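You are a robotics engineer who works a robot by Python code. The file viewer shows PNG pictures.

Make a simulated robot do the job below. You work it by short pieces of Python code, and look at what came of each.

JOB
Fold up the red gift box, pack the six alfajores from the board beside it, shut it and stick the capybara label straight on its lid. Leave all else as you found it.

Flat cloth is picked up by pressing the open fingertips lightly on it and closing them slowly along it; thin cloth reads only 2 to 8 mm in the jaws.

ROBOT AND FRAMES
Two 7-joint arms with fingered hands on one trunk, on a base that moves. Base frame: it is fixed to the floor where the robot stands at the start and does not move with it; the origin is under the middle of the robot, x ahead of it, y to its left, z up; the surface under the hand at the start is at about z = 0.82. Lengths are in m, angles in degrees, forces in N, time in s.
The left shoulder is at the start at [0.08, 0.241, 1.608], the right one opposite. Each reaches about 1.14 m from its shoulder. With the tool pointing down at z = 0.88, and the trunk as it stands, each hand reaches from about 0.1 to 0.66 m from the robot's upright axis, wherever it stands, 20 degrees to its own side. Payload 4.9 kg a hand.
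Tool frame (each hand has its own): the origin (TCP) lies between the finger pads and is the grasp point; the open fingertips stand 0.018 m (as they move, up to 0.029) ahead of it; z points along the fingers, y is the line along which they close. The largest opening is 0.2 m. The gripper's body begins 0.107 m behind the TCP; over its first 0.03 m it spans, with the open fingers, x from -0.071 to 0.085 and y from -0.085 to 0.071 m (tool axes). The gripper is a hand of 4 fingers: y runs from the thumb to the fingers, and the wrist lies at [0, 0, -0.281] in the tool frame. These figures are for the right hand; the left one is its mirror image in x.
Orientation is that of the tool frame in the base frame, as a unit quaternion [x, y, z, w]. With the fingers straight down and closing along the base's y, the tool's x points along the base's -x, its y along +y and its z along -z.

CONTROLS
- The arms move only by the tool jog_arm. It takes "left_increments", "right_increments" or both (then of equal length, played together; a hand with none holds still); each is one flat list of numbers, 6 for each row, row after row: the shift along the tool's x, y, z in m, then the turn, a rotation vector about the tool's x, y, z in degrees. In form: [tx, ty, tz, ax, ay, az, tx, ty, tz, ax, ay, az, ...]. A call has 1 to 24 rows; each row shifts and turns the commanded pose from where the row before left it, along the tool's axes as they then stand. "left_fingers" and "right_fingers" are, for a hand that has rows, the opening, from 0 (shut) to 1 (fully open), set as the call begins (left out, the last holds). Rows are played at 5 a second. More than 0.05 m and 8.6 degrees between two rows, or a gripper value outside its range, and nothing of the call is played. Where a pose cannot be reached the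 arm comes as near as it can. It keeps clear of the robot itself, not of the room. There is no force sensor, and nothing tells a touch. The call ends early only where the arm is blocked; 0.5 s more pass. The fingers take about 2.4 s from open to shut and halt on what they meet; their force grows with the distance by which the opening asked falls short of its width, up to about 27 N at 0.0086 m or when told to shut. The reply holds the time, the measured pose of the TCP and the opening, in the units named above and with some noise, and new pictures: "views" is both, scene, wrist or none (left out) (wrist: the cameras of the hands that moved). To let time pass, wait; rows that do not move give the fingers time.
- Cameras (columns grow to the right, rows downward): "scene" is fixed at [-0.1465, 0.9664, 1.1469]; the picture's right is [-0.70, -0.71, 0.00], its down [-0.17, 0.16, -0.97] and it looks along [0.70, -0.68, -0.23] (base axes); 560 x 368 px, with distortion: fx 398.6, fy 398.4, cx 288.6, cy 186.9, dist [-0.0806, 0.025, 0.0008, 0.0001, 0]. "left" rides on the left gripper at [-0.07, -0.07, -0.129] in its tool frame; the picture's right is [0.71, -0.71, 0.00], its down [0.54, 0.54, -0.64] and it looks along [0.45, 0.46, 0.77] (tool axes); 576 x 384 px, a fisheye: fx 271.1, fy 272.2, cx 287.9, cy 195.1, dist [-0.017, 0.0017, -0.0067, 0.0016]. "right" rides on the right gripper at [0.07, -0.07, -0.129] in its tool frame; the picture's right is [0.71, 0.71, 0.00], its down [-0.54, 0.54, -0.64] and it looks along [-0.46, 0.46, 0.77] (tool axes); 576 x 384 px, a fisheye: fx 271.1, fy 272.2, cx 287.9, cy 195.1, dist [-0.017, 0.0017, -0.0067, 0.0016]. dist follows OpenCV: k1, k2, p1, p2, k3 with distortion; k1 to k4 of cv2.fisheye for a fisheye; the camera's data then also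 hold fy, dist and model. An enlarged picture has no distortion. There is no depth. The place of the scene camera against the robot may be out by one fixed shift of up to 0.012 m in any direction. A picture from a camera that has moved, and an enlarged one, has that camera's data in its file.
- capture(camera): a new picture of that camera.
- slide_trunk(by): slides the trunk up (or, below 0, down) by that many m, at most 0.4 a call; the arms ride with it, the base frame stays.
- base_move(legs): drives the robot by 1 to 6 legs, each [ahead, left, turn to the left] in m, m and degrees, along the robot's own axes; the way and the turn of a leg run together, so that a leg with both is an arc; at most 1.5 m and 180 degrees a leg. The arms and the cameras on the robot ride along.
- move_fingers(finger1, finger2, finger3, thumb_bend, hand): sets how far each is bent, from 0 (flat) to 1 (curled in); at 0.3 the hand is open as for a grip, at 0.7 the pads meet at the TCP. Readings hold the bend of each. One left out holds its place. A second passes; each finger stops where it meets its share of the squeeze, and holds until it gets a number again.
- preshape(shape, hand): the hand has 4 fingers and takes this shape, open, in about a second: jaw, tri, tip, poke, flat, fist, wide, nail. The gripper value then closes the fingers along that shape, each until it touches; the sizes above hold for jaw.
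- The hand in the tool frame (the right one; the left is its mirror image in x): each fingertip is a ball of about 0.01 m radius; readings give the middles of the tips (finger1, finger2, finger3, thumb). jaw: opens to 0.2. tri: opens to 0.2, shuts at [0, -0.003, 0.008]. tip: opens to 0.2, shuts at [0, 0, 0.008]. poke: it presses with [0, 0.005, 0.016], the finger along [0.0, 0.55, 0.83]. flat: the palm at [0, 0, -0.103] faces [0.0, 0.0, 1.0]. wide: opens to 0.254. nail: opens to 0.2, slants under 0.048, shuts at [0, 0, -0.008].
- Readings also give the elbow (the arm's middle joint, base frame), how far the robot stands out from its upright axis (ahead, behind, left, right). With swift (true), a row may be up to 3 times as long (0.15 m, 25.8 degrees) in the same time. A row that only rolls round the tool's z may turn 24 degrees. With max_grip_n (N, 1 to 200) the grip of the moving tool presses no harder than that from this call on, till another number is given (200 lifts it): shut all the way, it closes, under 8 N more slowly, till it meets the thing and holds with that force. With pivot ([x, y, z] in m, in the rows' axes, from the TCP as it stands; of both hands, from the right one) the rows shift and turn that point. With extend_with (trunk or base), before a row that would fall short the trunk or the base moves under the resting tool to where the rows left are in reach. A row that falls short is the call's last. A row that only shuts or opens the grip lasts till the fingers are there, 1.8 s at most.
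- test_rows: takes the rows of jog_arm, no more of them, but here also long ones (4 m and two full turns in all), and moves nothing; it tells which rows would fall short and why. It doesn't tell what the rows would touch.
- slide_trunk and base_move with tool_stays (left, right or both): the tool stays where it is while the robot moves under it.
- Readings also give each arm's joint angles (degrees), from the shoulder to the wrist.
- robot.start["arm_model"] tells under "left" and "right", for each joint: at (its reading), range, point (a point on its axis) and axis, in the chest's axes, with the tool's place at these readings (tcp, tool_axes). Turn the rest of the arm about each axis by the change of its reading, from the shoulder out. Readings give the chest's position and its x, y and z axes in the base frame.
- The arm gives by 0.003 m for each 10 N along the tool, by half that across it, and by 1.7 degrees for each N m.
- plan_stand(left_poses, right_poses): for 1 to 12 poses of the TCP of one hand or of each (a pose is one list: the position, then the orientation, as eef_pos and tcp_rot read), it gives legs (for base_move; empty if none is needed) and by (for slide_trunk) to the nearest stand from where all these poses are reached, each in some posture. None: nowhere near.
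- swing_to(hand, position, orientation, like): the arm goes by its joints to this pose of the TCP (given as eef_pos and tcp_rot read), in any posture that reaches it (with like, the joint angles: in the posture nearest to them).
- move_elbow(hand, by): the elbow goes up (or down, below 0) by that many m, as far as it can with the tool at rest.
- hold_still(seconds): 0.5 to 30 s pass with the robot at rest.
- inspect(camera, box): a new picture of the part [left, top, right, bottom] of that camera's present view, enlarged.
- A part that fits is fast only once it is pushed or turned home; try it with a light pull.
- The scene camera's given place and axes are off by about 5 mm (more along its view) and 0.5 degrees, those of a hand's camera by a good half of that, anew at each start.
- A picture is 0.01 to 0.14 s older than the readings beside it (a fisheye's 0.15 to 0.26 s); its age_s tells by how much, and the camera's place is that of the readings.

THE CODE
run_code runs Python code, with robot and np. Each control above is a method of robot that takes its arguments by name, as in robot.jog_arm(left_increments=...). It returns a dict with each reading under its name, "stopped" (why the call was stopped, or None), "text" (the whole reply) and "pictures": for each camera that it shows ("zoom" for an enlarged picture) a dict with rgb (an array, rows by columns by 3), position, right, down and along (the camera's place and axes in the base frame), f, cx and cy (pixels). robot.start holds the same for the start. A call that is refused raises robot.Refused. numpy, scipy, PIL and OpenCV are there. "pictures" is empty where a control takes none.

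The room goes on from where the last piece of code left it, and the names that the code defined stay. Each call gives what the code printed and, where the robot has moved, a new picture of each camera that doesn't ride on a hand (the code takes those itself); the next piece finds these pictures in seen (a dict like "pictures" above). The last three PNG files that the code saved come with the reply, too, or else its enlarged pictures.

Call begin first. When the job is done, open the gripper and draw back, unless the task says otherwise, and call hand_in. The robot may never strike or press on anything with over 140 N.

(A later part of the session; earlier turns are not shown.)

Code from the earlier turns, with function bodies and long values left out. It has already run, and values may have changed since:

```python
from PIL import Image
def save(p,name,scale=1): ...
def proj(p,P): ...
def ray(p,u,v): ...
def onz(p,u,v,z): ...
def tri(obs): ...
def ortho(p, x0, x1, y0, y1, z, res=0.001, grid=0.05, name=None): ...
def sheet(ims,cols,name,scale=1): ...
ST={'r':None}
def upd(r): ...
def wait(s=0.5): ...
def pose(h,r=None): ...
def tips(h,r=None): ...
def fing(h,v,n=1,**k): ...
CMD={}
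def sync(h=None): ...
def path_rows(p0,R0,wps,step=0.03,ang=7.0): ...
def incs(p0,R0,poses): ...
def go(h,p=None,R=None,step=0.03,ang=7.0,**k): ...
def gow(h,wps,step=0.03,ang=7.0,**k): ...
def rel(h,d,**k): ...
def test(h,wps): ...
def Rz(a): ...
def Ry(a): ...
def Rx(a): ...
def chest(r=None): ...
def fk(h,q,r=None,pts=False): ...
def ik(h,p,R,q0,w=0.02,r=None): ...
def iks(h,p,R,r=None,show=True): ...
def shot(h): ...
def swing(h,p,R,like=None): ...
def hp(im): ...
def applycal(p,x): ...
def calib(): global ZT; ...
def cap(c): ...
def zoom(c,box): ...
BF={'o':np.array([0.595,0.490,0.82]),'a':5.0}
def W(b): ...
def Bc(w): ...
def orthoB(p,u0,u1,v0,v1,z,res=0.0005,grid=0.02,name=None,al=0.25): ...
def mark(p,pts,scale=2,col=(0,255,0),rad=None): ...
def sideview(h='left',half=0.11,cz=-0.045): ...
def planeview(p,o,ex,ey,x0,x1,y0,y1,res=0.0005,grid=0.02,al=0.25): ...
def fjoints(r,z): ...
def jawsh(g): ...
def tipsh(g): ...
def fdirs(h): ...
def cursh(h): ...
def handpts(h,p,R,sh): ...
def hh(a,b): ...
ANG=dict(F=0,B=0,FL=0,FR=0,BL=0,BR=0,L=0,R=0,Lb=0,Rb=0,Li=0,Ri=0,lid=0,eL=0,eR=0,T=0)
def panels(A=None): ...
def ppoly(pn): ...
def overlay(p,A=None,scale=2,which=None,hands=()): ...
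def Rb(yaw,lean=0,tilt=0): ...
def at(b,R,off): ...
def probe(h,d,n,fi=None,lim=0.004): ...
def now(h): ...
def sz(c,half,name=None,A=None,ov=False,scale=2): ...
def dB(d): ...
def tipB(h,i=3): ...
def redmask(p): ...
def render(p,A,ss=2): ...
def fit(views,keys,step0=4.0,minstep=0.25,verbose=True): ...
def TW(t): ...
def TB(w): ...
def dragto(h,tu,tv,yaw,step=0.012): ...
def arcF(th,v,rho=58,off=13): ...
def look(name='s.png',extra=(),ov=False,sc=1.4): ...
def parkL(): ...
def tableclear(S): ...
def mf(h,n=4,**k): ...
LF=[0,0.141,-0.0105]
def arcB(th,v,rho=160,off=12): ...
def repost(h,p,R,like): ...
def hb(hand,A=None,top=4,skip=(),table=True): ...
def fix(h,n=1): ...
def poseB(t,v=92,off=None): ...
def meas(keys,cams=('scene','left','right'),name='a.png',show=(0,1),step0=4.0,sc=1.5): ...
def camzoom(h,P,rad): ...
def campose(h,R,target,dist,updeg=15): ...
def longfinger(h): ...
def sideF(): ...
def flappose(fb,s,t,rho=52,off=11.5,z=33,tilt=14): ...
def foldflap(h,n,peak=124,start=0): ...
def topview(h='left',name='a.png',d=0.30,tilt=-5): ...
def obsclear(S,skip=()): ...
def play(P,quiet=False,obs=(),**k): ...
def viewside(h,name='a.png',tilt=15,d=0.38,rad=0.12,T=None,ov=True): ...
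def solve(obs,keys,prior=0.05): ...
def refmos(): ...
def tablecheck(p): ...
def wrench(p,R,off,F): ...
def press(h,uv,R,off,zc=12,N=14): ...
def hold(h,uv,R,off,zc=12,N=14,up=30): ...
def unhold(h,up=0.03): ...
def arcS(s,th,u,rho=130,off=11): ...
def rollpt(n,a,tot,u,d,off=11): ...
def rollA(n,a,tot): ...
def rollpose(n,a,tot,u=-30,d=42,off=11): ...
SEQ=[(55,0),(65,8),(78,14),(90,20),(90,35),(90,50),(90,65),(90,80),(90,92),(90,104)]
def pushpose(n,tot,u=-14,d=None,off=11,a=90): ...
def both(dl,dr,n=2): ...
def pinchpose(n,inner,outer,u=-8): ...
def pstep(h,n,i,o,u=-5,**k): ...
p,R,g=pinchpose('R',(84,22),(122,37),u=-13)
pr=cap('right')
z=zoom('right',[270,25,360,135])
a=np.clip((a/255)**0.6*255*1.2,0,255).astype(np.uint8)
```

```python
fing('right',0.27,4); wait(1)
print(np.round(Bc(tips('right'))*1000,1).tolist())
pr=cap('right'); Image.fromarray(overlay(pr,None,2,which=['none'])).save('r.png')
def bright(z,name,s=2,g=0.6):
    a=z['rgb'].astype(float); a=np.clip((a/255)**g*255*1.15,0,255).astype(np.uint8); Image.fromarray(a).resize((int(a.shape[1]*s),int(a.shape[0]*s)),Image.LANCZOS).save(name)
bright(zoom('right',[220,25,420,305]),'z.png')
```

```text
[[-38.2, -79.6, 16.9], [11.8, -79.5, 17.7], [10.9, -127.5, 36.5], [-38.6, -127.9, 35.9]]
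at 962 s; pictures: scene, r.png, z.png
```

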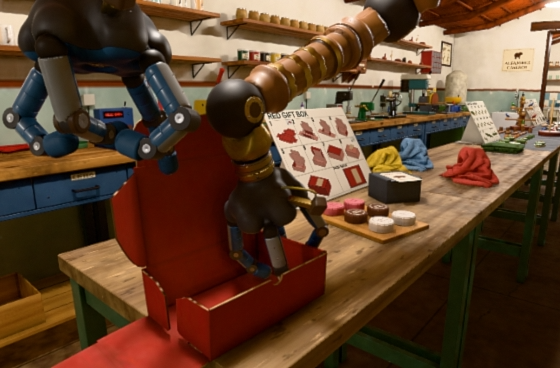

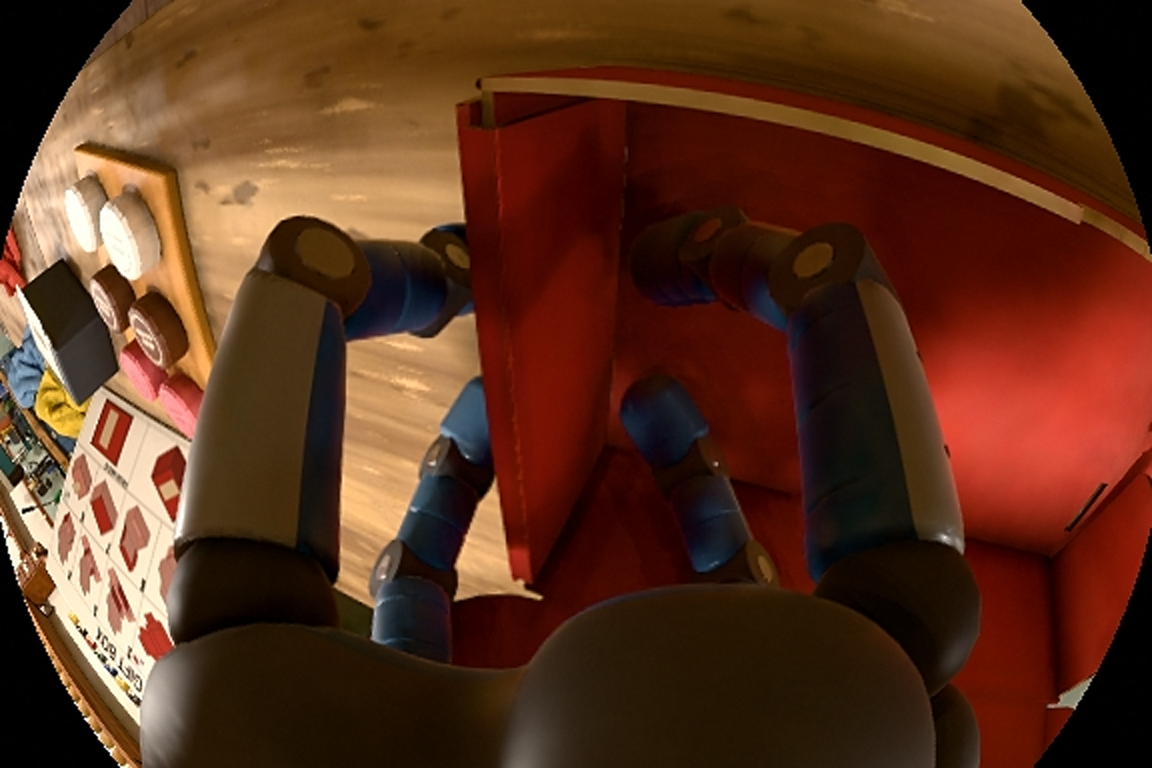

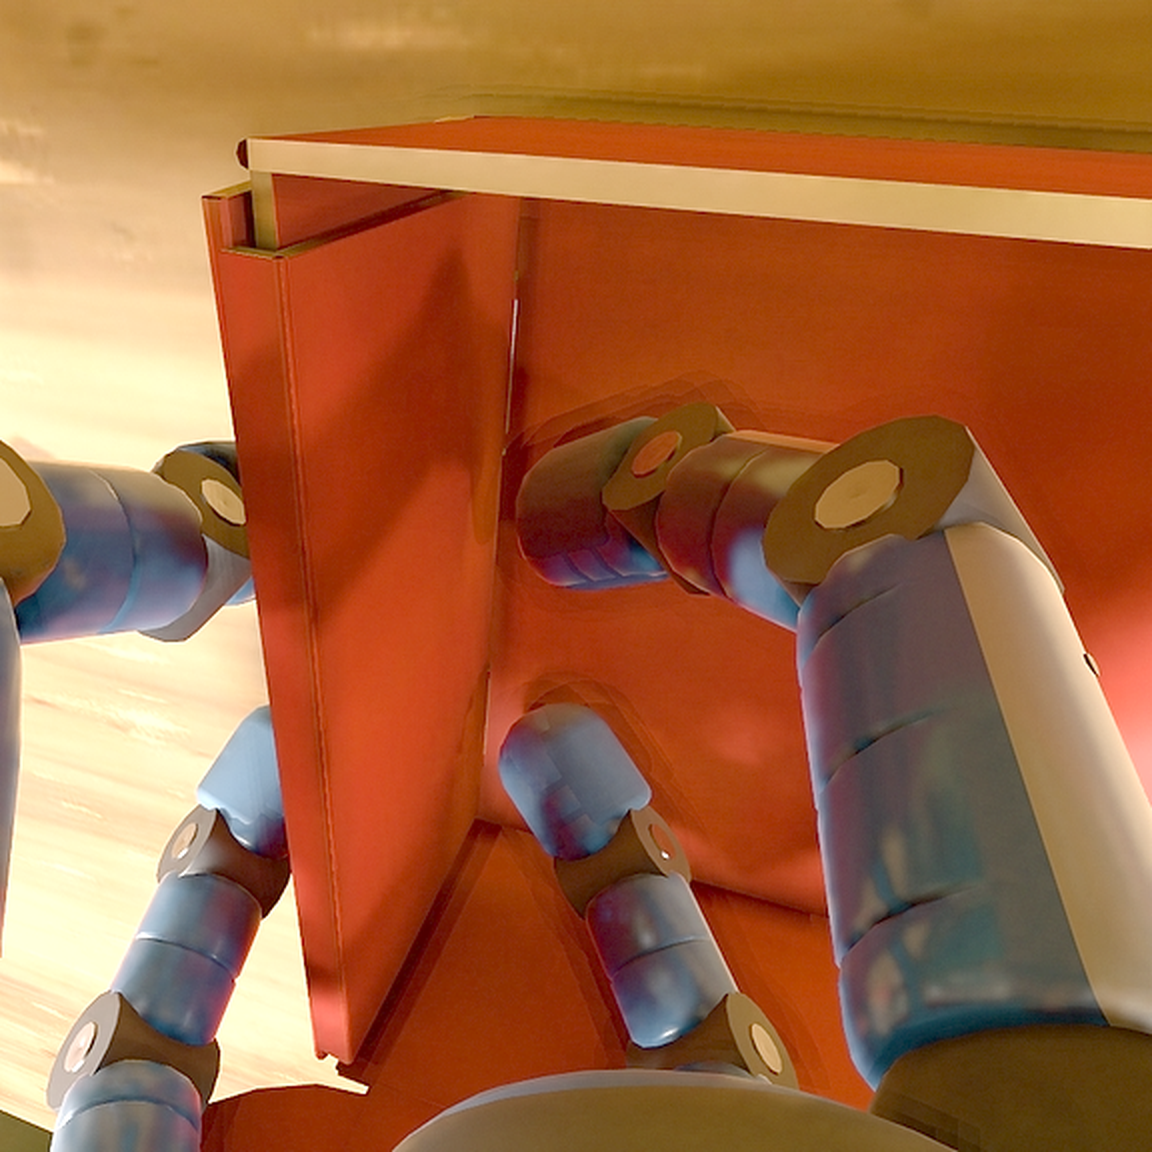

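```python
for i,o in [((79,30),(128,44)),((77,55),(127,62)),((76,110),(126,110))]:
    p,R,g=pinchpose('R',i,o,-13); go('right',p,R,step=0.01,ang=3,allow='all',touch=True,quiet=True)
p,R,g=pinchpose('R',(76,170),(126,170),-45); go('right',p,R,allow='all',quiet=True)
ANG.update(R=90,Rb=90,Ri=90,F=88,B=88)
fing('right',0.9,5); wait(.5)
pr=cap('right'); ps=cap('scene')
zr=camzoom('right',W([-0.01,0,0.03]),0.17); zs=sz([0,0,60],190)
Image.fromarray(overlay(zr,None,2)).save('r.png'); Image.fromarray(overlay(zs,None,2)).save('s.png')
```

```text
at 970 s; pictures: scene, r.png, s.png
```

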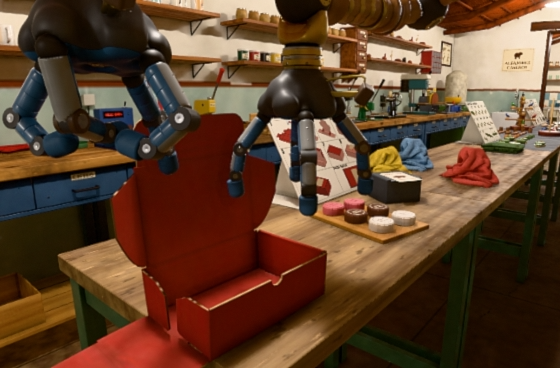

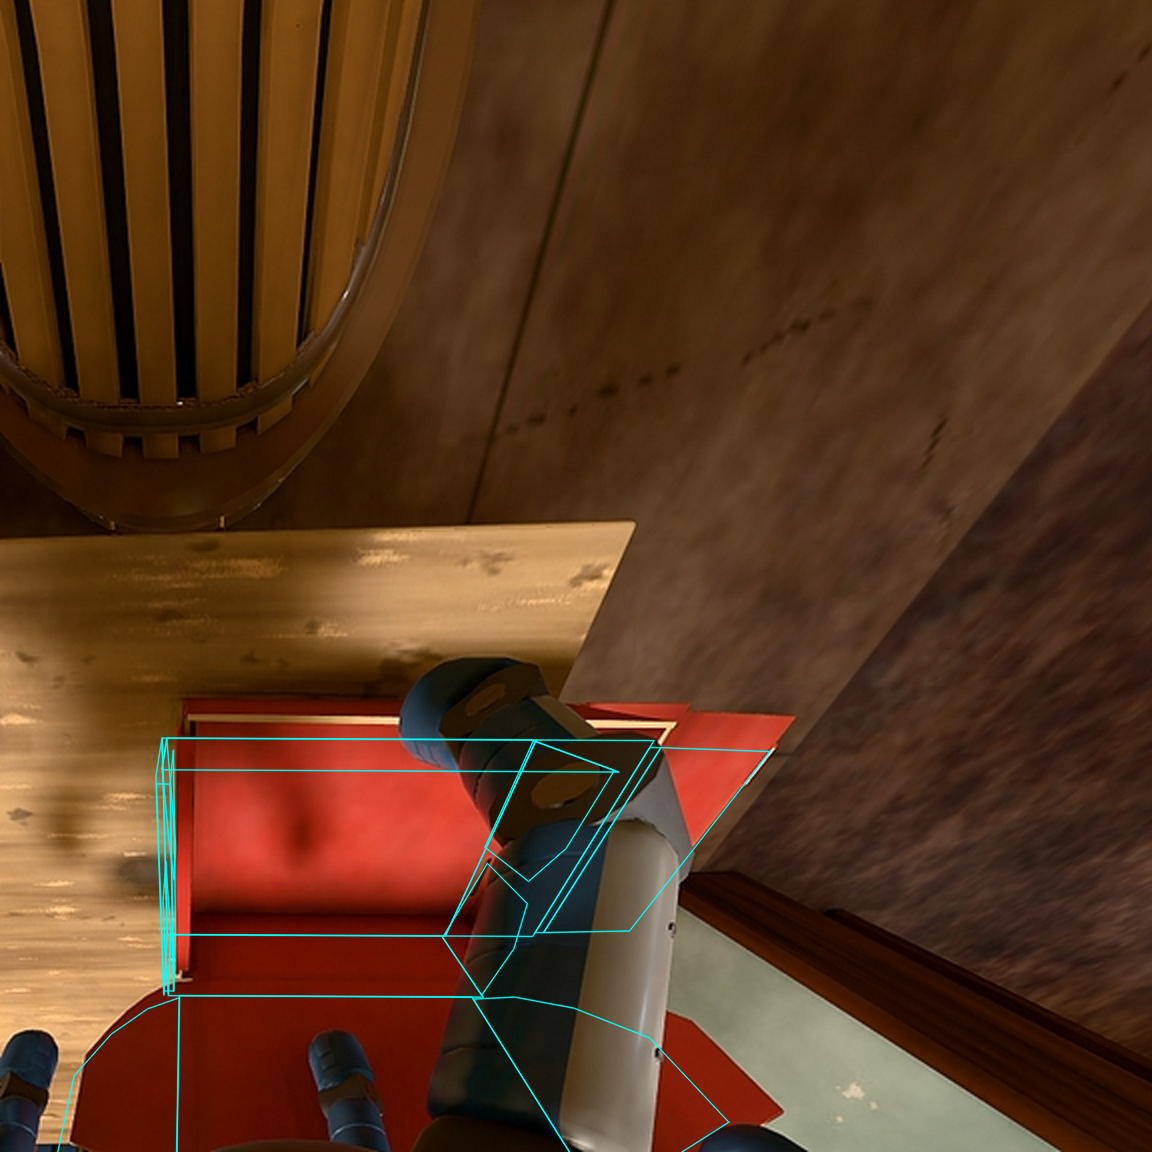

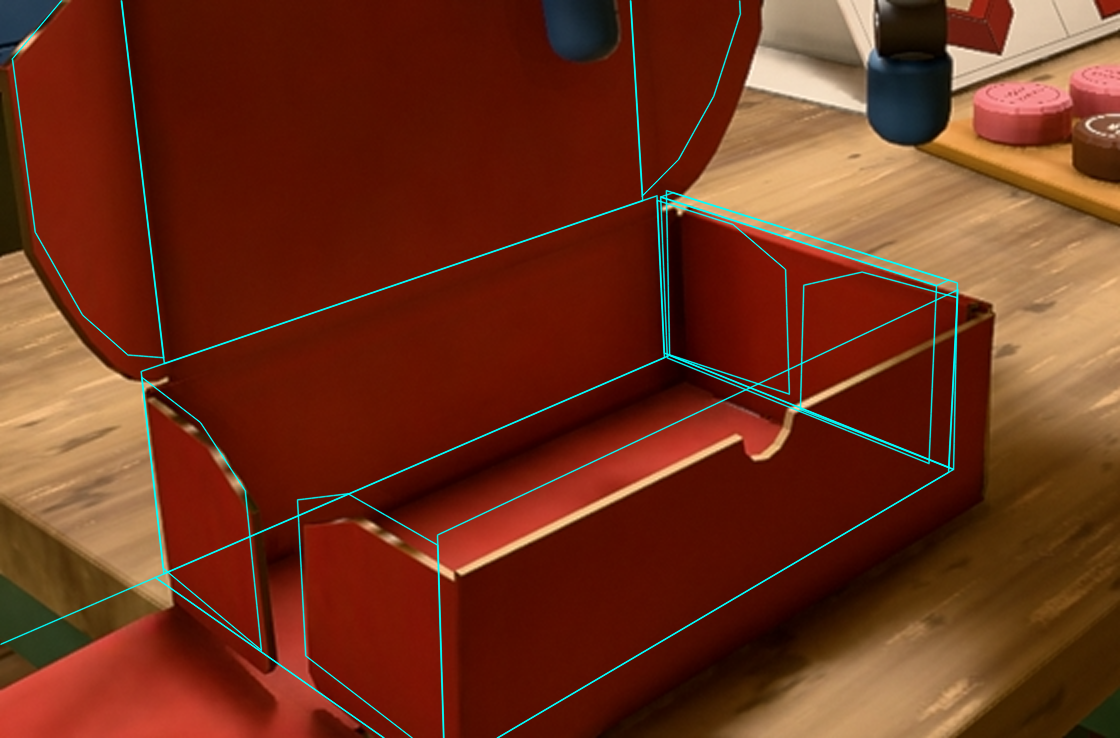

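```python
obs=[(zr,2,'F',(-147,-113),(188,718)),(zr,2,'F',(-147,113),(674,724)),(zr,2,'floor',(-76,-116),(186,698)),
(zs,2,'F',(-147,113),(457,574)),(zs,2,'F',(-147,-113),(992,313)),(zs,2,'floor',(-76,-116),(982,500)),(zs,2,'B',(146,113),(146,386))]
solve(obs,['u','v','a','F','B'])
Image.fromarray(overlay(zr,None,2)).save('r.png'); Image.fromarray(overlay(zs,None,2)).save('s.png')
print(TB(BF['o']) if 'TB' in globals() else '')
```

```text
box [0.3031 0.6364 0.82  ] yaw 3.29 {'F': 85.4, 'B': 86.9} res [-5, -2, -6, 2, -8, 0, -4, 5, 2, 3, 1, -1, -4, 8]
[-279.1499  171.7763    0.    ]
at 970 s; pictures: r.png, s.png
```

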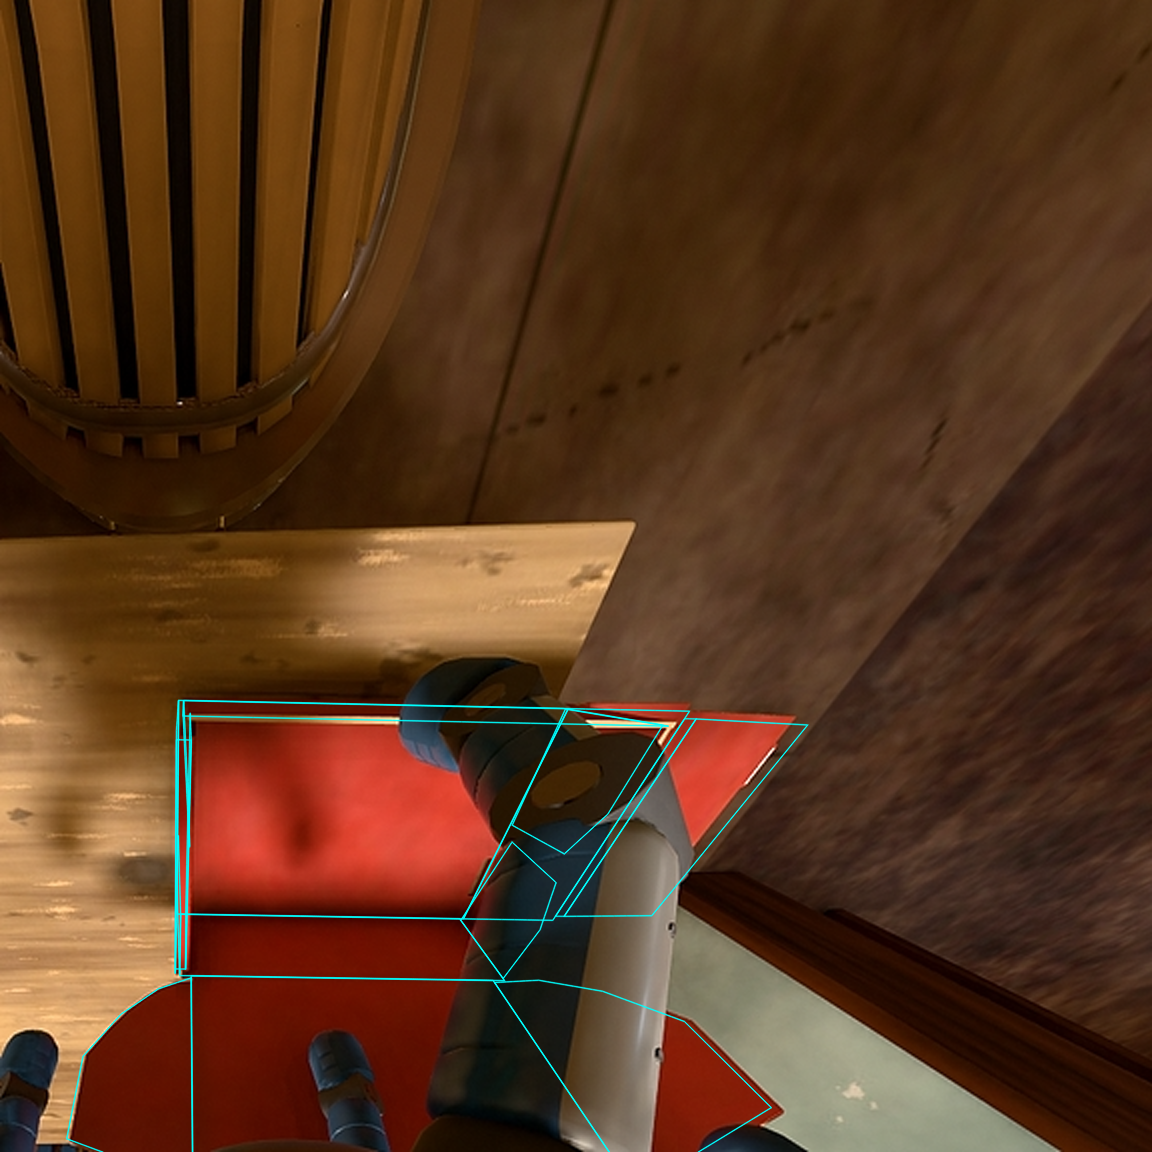

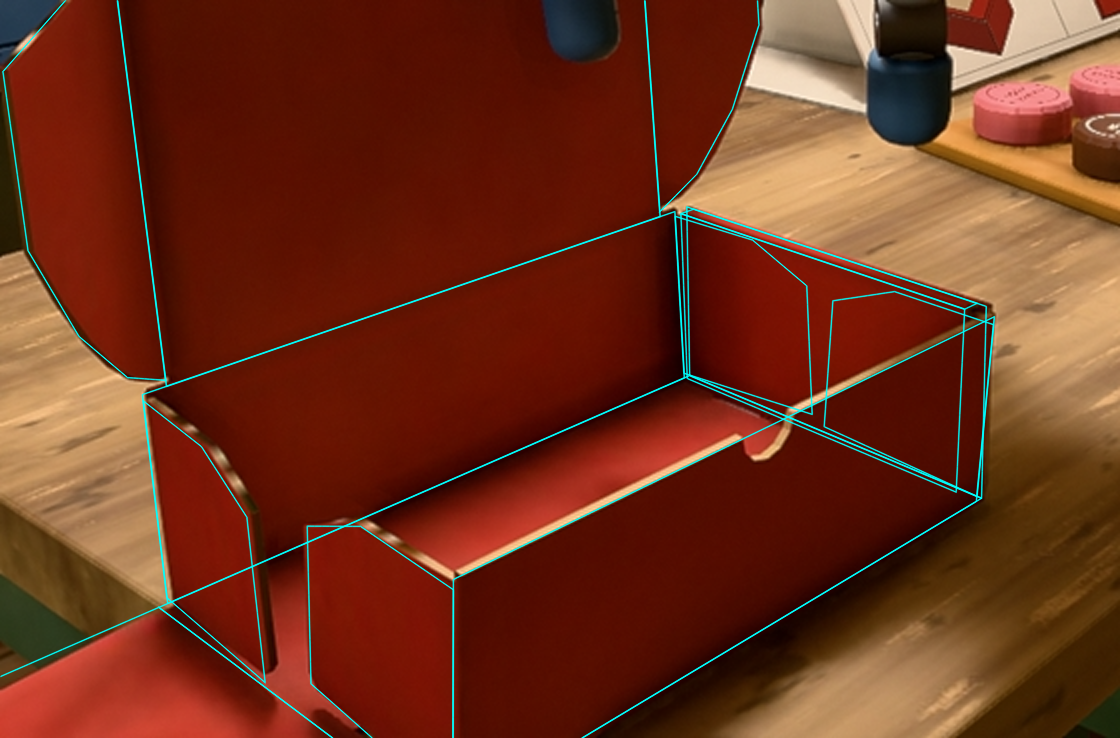

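```python
print(SEQ)
def wallgrip(h,n,u=-12,z=42,v=112.7,tilt=0):
    s=1 if n=='L' else -1
    R=Rb(-45*s,90*s,tilt); return at([u,s*v,z],R,[0,0,0.004]),R
fing('right',0.3,4); wait(.5)
p,R=wallgrip('right','R',z=120); go('right',p,R,quiet=True)
p,R=wallgrip('right','R'); print(hb(handpts('right',p,R,jawsh(0.06)),top=4))
go('right',p,R,step=0.015); fix('right')
fing('right',0.0,3); wait(.5)
print(np.round(Bc(tips('right'))*1000,1).tolist(),ST['r']['right_finger_gap'])
pr=cap('right'); Image.fromarray(overlay(pr,None,2)).save('r.png')
zs=sz([0,0,60],190,'s.png',ov=True)
```

```text
[(55, 0), (65, 8), (78, 14), (90, 20), (90, 35), (90, 50), (90, 65), (90, 80), (90, 92), (90, 104)]
[(11, 'F', 'f1m'), (13, 'R', 'f4t'), (13, 'Ri', 'f1t'), (14, 'BR', 'f3t')]
right at [0.2973 0.5214 0.8638] err mm [-0.3 -1.8 -2.2] deg 0.4
right fixed [-1.3  0.1 -0.1] deg 0.3
[[-20.1, -100.0, 41.1], [-5.8, -101.0, 40.3], [-7.3, -121.9, 41.4], [-21.5, -120.7, 40.1]] 0.014
at 979 s; pictures: scene, r.png, s.png
```

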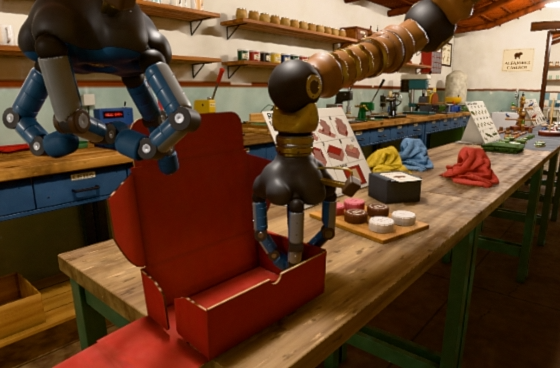

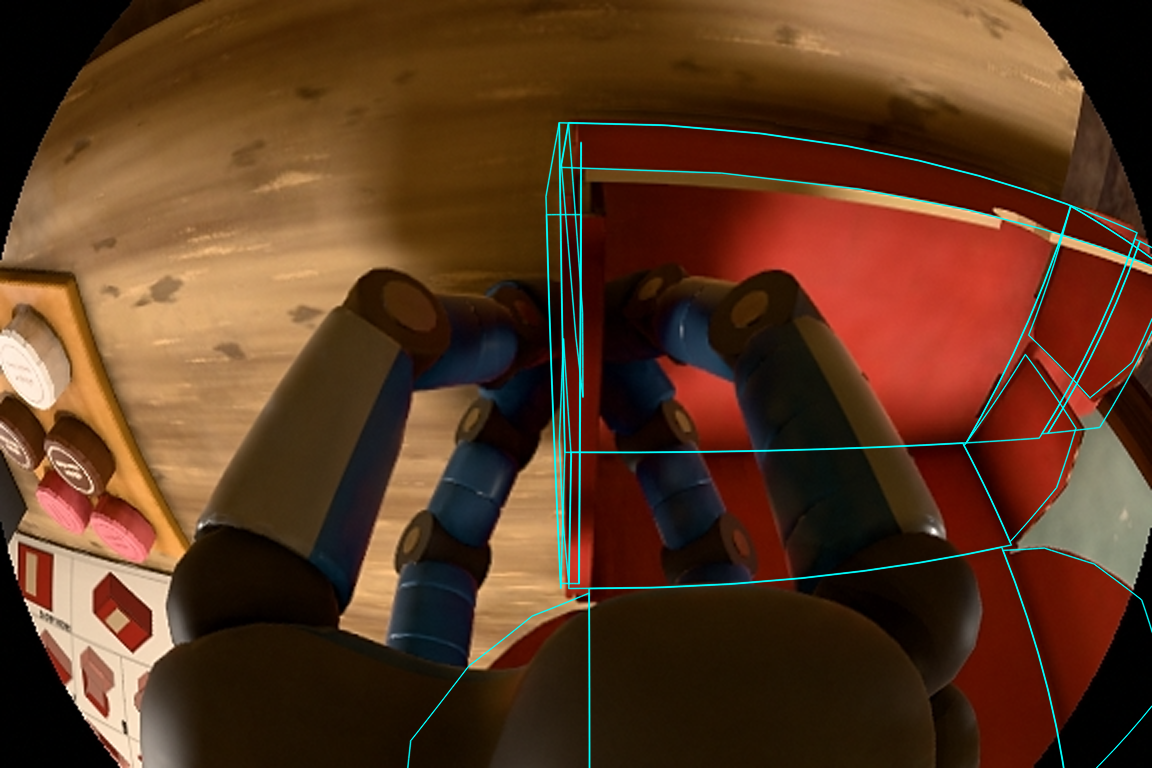

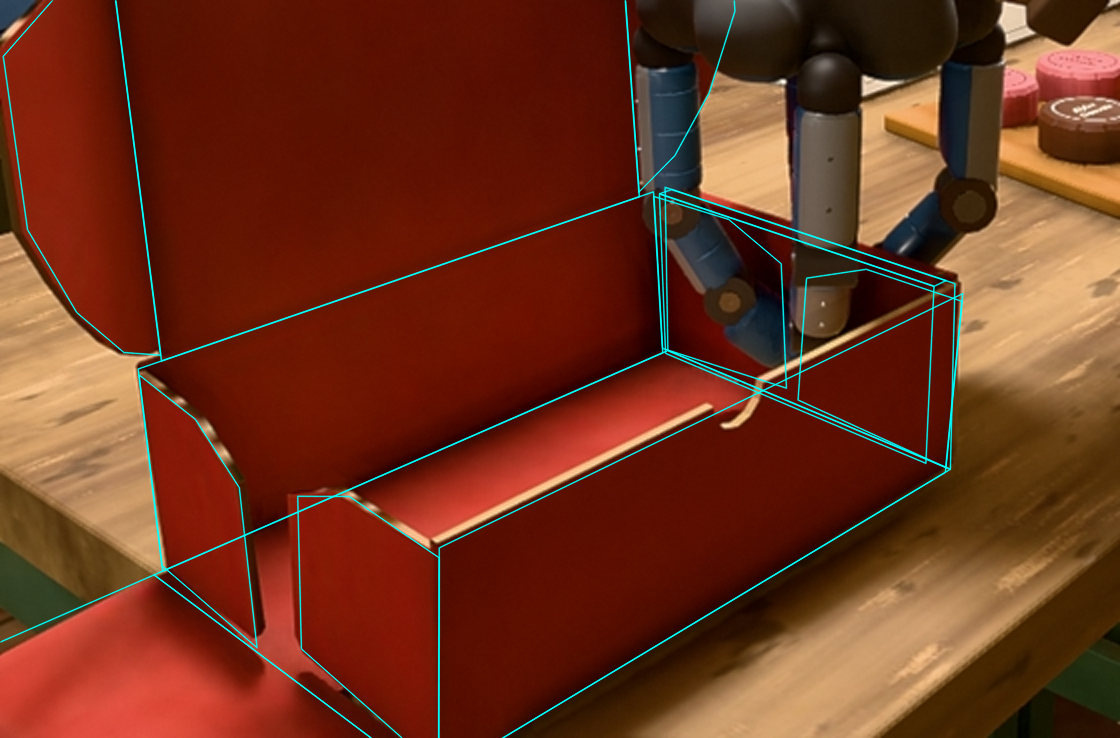

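```python
go('right',CMD['right'][0]+[0,0,-0.003],None,allow='all',chk=False,quiet=True)
def lidpt(A,s,v,off=11):
    R,t,_=panels(A)['lid']; return (R.apply(np.array([146+s,v,off])/1000)+t)*1000
def lidpose(x,B=83,s=112,v=20,az=-35,tl=8):
    R=Rb(az,az,tl); return at(lidpt({'B':B,'lid':x},s,v),R,LF),R
for x in [25,10,0,-20,-40,-55,-66]:
    p,R=lidpose(x); H=handpts('left',p,R,'long')
    print(x,np.round(lidpt({'B':83,'lid':x},112,20)),np.round(Bc(p)*1000),hb(H,{'B':83,'lid':min(x,5)},4),hh(H,now('right')))
print(test('left',[lidpose(x) for x in [25,0,-30,-66]]))
print(ST['r']['left_joint angles'])
```

```text
25 [ 39.  20. 175.] [-75.  99. 145.] [(37, 'lid', 'f2t'), (48, 'T', 'f2d'), (70, 'eL', 'f3m'), (90, 'F', 'f1d')] (62, 'f2d', 'palm')
10 [ 67.  20. 183.] [-46.  99. 153.] [(9, 'lid', 'f2t'), (19, 'T', 'f2d'), (46, 'eL', 'f3m'), (94, 'F', 'f1d')] (74, 'f2d', 'palm')
0 [ 86.  20. 184.] [-27.  99. 154.] [(-1, 'lid', 'f2t'), (12, 'T', 'f2d'), (37, 'eL', 'f3m'), (97, 'F', 'f1d')] (83, 'f2d', 'palm')
-20 [125.  20. 177.] [ 12.  99. 147.] [(-1, 'lid', 'f2t'), (18, 'T', 'f2d'), (34, 'eL', 'f3m'), (92, 'BL', 'f3d')] (68, 'f1m', 'palm')
-40 [158.  20. 156.] [ 45.  99. 126.] [(-1, 'lid', 'f2t'), (20, 'eL', 'f3m'), (21, 'T', 'f2d'), (75, 'BL', 'f3d')] (59, 'f1m', 'palm')
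-55 [177.  20. 134.] [ 64.  99. 104.] [(-1, 'lid', 'f2t'), (7, 'eL', 'f3d'), (23, 'T', 'f2t'), (54, 'B', 'f3d')] (61, 'f1m', 'palm')
-66 [188.  20. 115.] [74. 99. 85.] [(-3, 'eL', 'f3d'), (-1, 'lid', 'f2t'), (23, 'T', 'f2t'), (39, 'B', 'f3d')] (68, 'f1m', 'palm')
every row is in reach
left fingertips at the last pose, as now bent (base frame): [[0.351, 0.713, 0.945], [0.489, 0.668, 0.937], [0.387, 0.772, 0.945], [0.396, 0.725, 0.961]]
[69.1, 83.6, -118.6, 129.0, 66.6, -82.6, 3.9]
at 980 s; pictures: scene
```

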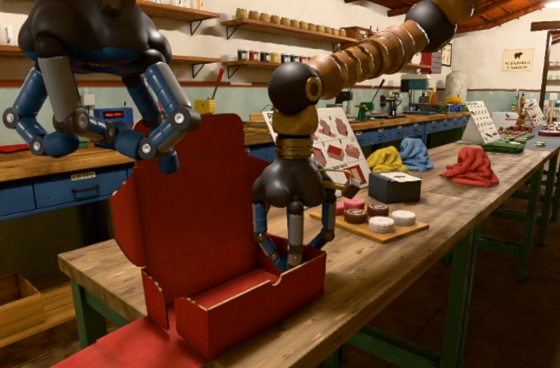

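```python
def lp(x): return lidpose(x,tl=np.interp(x,[-66,0],[-12,8]))
print([hb(handpts('left',*lp(x),'long'),{'B':83,'lid':min(x,5)},2) for x in (-40,-66)])
go('left',*lp(25),quiet=True)
gow('left',[lp(x) for x in np.arange(15,-65,-4)],step=0.012,ang=4,allow='all')
zs=sz([60,0,80],240); i1=overlay(zs,{'B':83,'lid':-64},1.5)
gow('left',[lp(x) for x in np.arange(-60,-10,5)],step=0.015,ang=4,allow='all'); wait(.5)
zs=sz([60,0,80],240); i2=overlay(zs,{'B':86,'lid':-30},1.5)
Image.fromarray(i1).save('a.png');Image.fromarray(i2).save('b.png')
```

```text
[[(-1, 'lid', 'f2t'), (20, 'T', 'f2d')], [(-1, 'lid', 'f2t'), (23, 'T', 'f2d')]]
left at [0.3676 0.741  0.9625] err mm [2.2 0.2 3. ] deg 0.9
left at [0.3002 0.7385 0.9831] err mm [2.2 1.8 2.1] deg 0.4
at 990 s; pictures: scene, a.png, b.png
```

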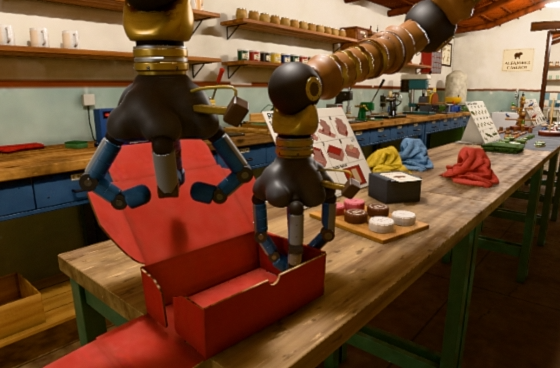

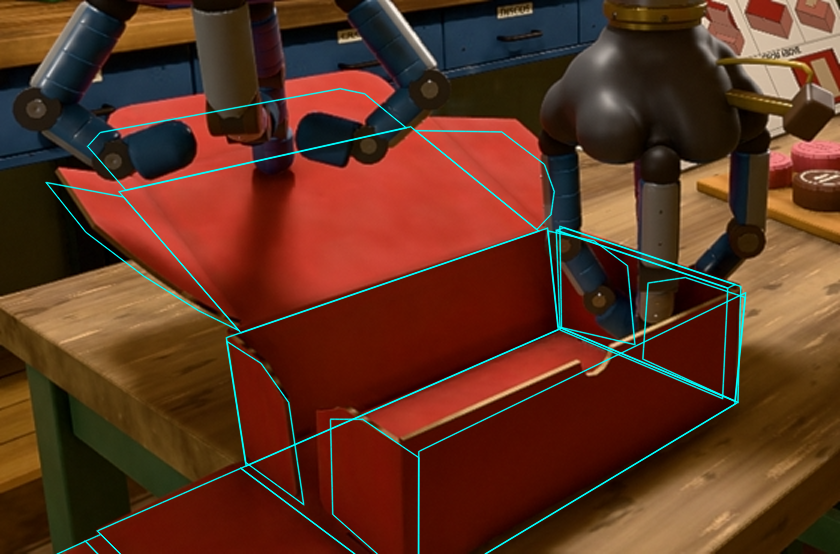

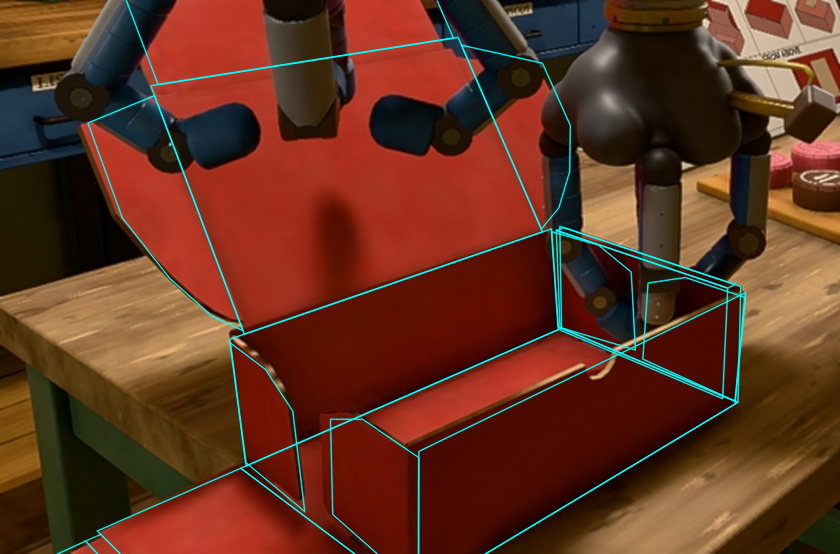

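```python
ANG.update(lid=-31,B=86)
R=Rb(-80,-80,10); go('left',W([-0.04,0.30,0.22]),R); wait(.6)
pl=cap('left'); Image.fromarray(overlay(pl,None,2)).save('l.png')
zs=sz([0,40,60],220,'s.png',ov=True)
print(ST['r']['left_joint angles'],ST['r']['left_elbow'])
```

```text
left at [0.2463 0.9331 1.0407] err mm [ 0.3 -0.5  0.7] deg 0.6
[87.5, 87.8, -121.5, 121.1, 78.2, -57.0, -46.9] [-0.0968, 1.151, 1.5086]
at 992 s; pictures: scene, l.png, s.png
```

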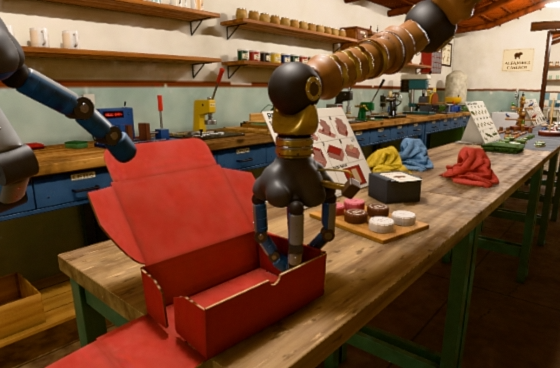

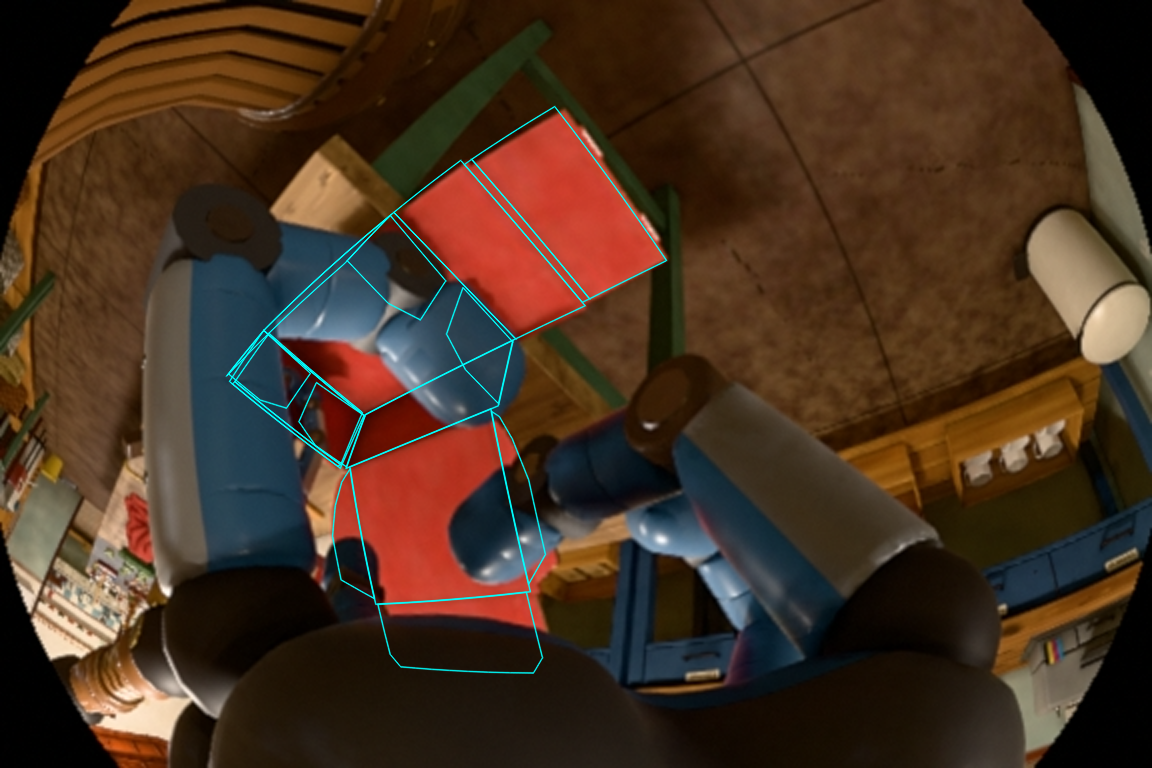

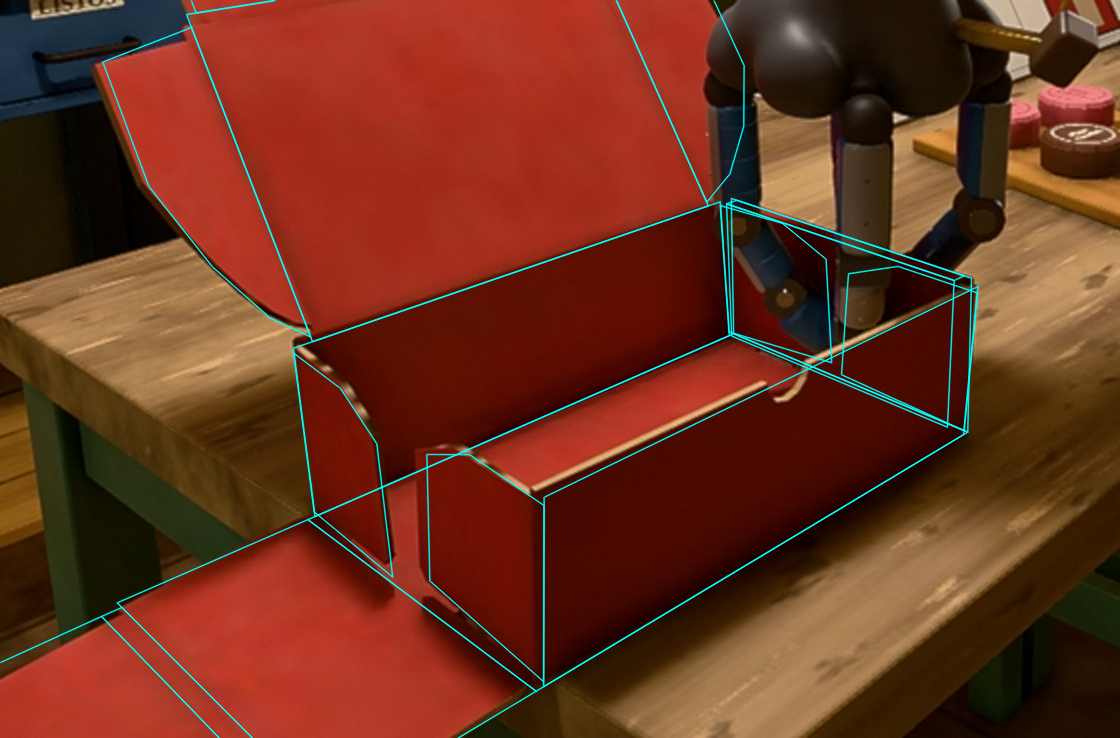

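```python
print('wall',np.round(onz(pl,1085/2,180/2,0),2),np.round(onz(pl,1072/2,85/2,0),2),'bin',np.round(onz(pl,1040/2,230/2,0),2))
BF['a']=2.8; BF['o']=np.array([0.3045,0.6375,0.82])
def raisepose(th,u=-30,rho=130,tl=None,dz=0):
    tl=np.interp(th,[0,55],[26,14]) if tl is None else tl
    R=Rb(-80,-80,tl); return at(np.array(arcS(1,th,u,rho))+[0,0,dz],R,LF),R
pre=[raisepose(0,rho=200,dz=60),raisepose(0,rho=185,dz=-30),raisepose(0,rho=132,dz=-30)]
for p,R in pre+[raisepose(t) for t in (0,15,30,45,55)]:
    H=handpts('left',p,R,'long'); print(np.round(p,3),hb(H,None,3))
for t in (15,30,45,55):
    H=handpts('left',*raisepose(t),'long'); print(t,hb(H,{'L':t},3))
for a,tot in SEQ+[(90,120),(90,135),(90,150),(90,158)]:
    p,R=rollpose('L',a,tot); H=handpts('left',p,R,'long'); print(a,tot,np.round(Bc(p)*1000),hb(H,rollA('L',a,tot),4),hh(H,now('right')))
print(test('left',pre+[raisepose(t) for t in (0,30,55)]+[rollpose('L',a,t) for a,t in SEQ[::3]]))
```

```text
wall [1.03 1.89 0.  ] [0.74 1.87 0.  ] bin [1.14 1.71 0.  ]
[0.232 1.071 0.799] [(58, 'Li', 'f2t'), (118, 'Lb', 'f2t'), (124, 'L', 'f2t')]
[0.233 1.056 0.709] [(39, 'Li', 'f2d'), (101, 'Lb', 'f2t'), (107, 'L', 'f2t')]
[0.235 1.003 0.709] [(10, 'Li', 'f2m'), (53, 'Lb', 'f2d'), (59, 'L', 'f2d')]
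[0.235 1.001 0.739] [(-13, 'Li', 'f2d'), (39, 'Lb', 'f2t'), (46, 'L', 'f2t')]
[0.235 1.003 0.78 ] [(11, 'Li', 'f2t'), (42, 'Lb', 'f2t'), (48, 'L', 'f2t')]
[0.234 0.996 0.82 ] [(43, 'Li', 'f2t'), (55, 'Lb', 'f2t'), (59, 'L', 'f2t')]
[0.235 0.981 0.856] [(72, 'Li', 'f2t'), (74, 'Lb', 'f2t'), (76, 'L', 'f2t')]
[0.235 0.966 0.877] [(81, 'FL', 'f2t'), (87, 'BL', 'f2t'), (88, 'Lb', 'f2t')]
15 [(-13, 'Li', 'f2d'), (39, 'Lb', 'f2t'), (46, 'L', 'f2t')]
30 [(-10, 'Li', 'f2d'), (39, 'Lb', 'f2t'), (46, 'L', 'f2t')]
45 [(-6, 'Li', 'f2d'), (39, 'Lb', 'f2t'), (46, 'L', 'f2t')]
55 [(-4, 'Li', 'f2d'), (39, 'Lb', 'f2t'), (46, 'L', 'f2t')]
55 0 [-53. 327.  51.] [(-4, 'Li', 'f2d'), (31, 'Lb', 'f2t'), (38, 'L', 'f2t'), (74, 'FL', 'f2t')] (238, 'f2t', 'palm')
65 8 [-53. 305.  69.] [(-1, 'Li', 'f2d'), (31, 'Lb', 'f2t'), (38, 'L', 'f2t'), (60, 'FL', 'f2t')] (212, 'f2t', 'palm')
78 14 [-54. 275.  81.] [(-1, 'Li', 'f2t'), (31, 'Lb', 'f2t'), (38, 'L', 'f2t'), (47, 'FL', 'f2t')] (179, 'f2t', 'palm')
90 20 [-54. 245.  88.] [(-1, 'Li', 'f2t'), (31, 'Lb', 'f2t'), (38, 'L', 'f2t'), (42, 'FL', 'f2t')] (149, 'f2d', 'palm')
90 35 [-54. 236.  95.] [(-1, 'Li', 'f2t'), (31, 'Lb', 'f2t'), (38, 'L', 'f2t'), (41, 'FL', 'f2t')] (138, 'f2d', 'palm')
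90 50 [-54. 226.  99.] [(-1, 'Li', 'f2t'), (31, 'Lb', 'f2t'), (38, 'L', 'f2t'), (40, 'FL', 'f2t')] (128, 'f2d', 'palm')
90 65 [-55. 218. 100.] [(-1, 'Li', 'f2t'), (31, 'Lb', 'f2t'), (38, 'FL', 'f2t'), (38, 'L', 'f2t')] (122, 'f2d', 'palm')
90 80 [-55. 211.  96.] [(-1, 'Li', 'f2t'), (31, 'Lb', 'f2d'), (37, 'FL', 'f2t'), (38, 'L', 'f2t')] (118, 'f2d', 'palm')
90 92 [-55. 208.  92.] [(-1, 'Li', 'f2t'), (30, 'Lb', 'f2d'), (35, 'FL', 'f2d'), (36, 'L', 'f2d')] (118, 'f2d', 'palm')
90 104 [-55. 206.  88.] [(-1, 'Li', 'f2t'), (28, 'Lb', 'f2d'), (33, 'FL', 'f2d'), (35, 'L', 'f2d')] (120, 'f2d', 'palm')
90 120 [-54. 207.  76.] [(-1, 'Li', 'f2t'), (24, 'Lb', 'f2d'), (28, 'FL', 'f2d'), (31, 'L', 'f2d')] (124, 'f2d', 'f1p')
90 135 [-54. 211.  64.] [(-1, 'Li', 'f2t'), (16, 'Lb', 'f2m'), (22, 'FL', 'f2m'), (22, 'L', 'f2m')] (130, 'f2d', 'f1m')
90 150 [-54. 218.  55.] [(-1, 'Li', 'f2t'), (4, 'Lb', 'f2m'), (10, 'FL', 'f2m'), (11, 'L', 'f2m')] (138, 'f2d', 'f1m')
90 158 [-54. 222.  50.] [(-2, 'Lb', 'f2m'), (-2, 'Li', 'f2d'), (4, 'FL', 'f2m'), (5, 'L', 'f2m')] (143, 'f2d', 'f1m')
every row is in reach
left fingertips at the last pose, as now bent (base frame): [[0.21, 0.827, 0.947], [0.273, 0.703, 0.901], [0.277, 0.843, 0.947], [0.251, 0.801, 0.954]]
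at 992 s; pictures: scene
```

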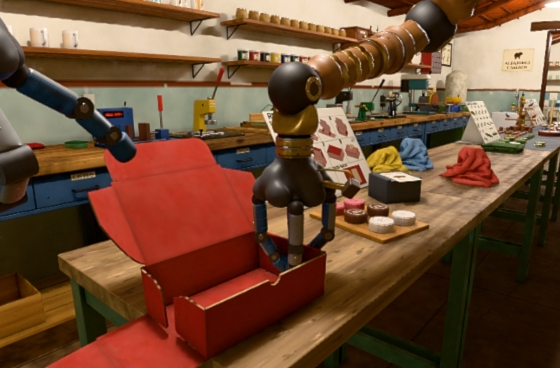

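```python
gow('left',pre[:2]); wait(.5)
gow('left',pre[2:],step=0.015,allow='all',touch=True)
gow('left',[raisepose(t) for t in range(0,56,5)],step=0.015,allow='all',touch=True)
zs=sz([0,120,70],220); Image.fromarray(overlay(zs,{'L':55},2)).save('a.png')
```

```text
left at [0.236  1.0541 0.7106] err mm [ 3.2 -1.7  1.3] deg 0.5
left at [0.2382 1.0015 0.7118] err mm [ 2.8 -1.3  2.5] deg 0.5
left at [0.2389 0.9659 0.8793] err mm [ 3.9 -0.4  1.9] deg 0.3
at 1002 s; pictures: scene, a.png
```

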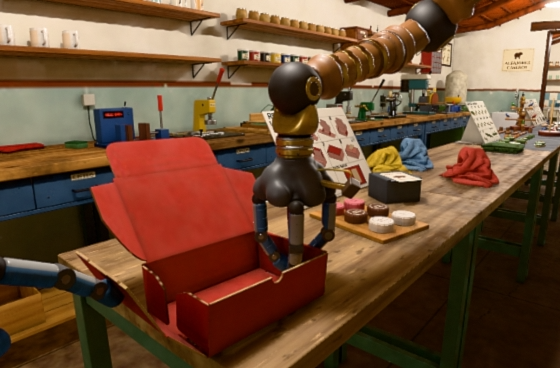

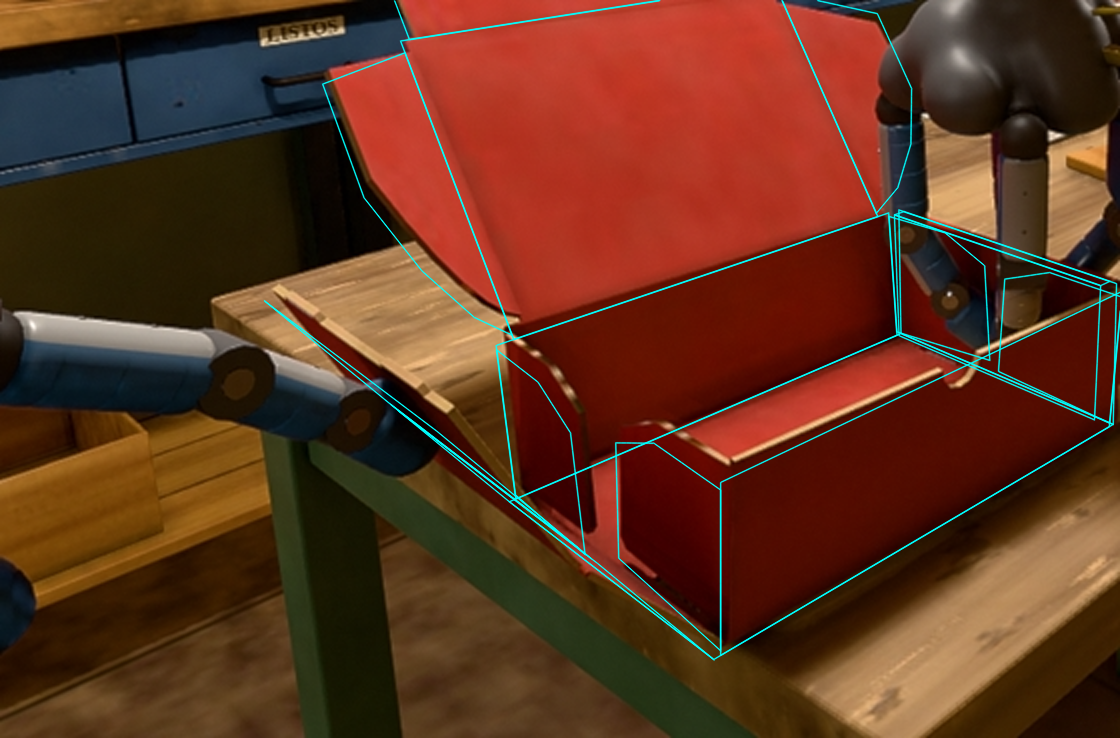

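```python
print('lag',np.round((pose('right')[0]-CMD['right'][0])*1000,1),np.round(Bc(tips('right'))*1000,1).tolist())
go('right',CMD['right'][0]+[0,0,-0.004],None,allow='all',chk=False,quiet=True)
print('lag',np.round((pose('right')[0]-CMD['right'][0])*1000,1),np.round(Bc(tips('right'))*1000,1).tolist())
gow('left',[rollpose('L',a,t,d=48) for a,t in SEQ[:4]],step=0.012,allow='all',touch=True)
zs=sz([0,120,70],220); Image.fromarray(overlay(zs,rollA('L',90,20),2)).save('a.png')
```

```text
lag [-0.4  0.6  0.4] [[-22.7, -102.8, 36.9], [-4.3, -102.5, 37.7], [-8.0, -123.6, 37.9], [-22.3, -122.4, 36.6]]
lag [-0.4  1.1  4.1] [[-22.6, -102.3, 36.6], [-6.0, -103.0, 37.0], [-8.1, -123.1, 37.6], [-22.3, -121.9, 36.3]]
left at [0.241  0.8783 0.9175] err mm [2.  0.5 3.7] deg 0.8
at 1005 s; pictures: scene, a.png
```

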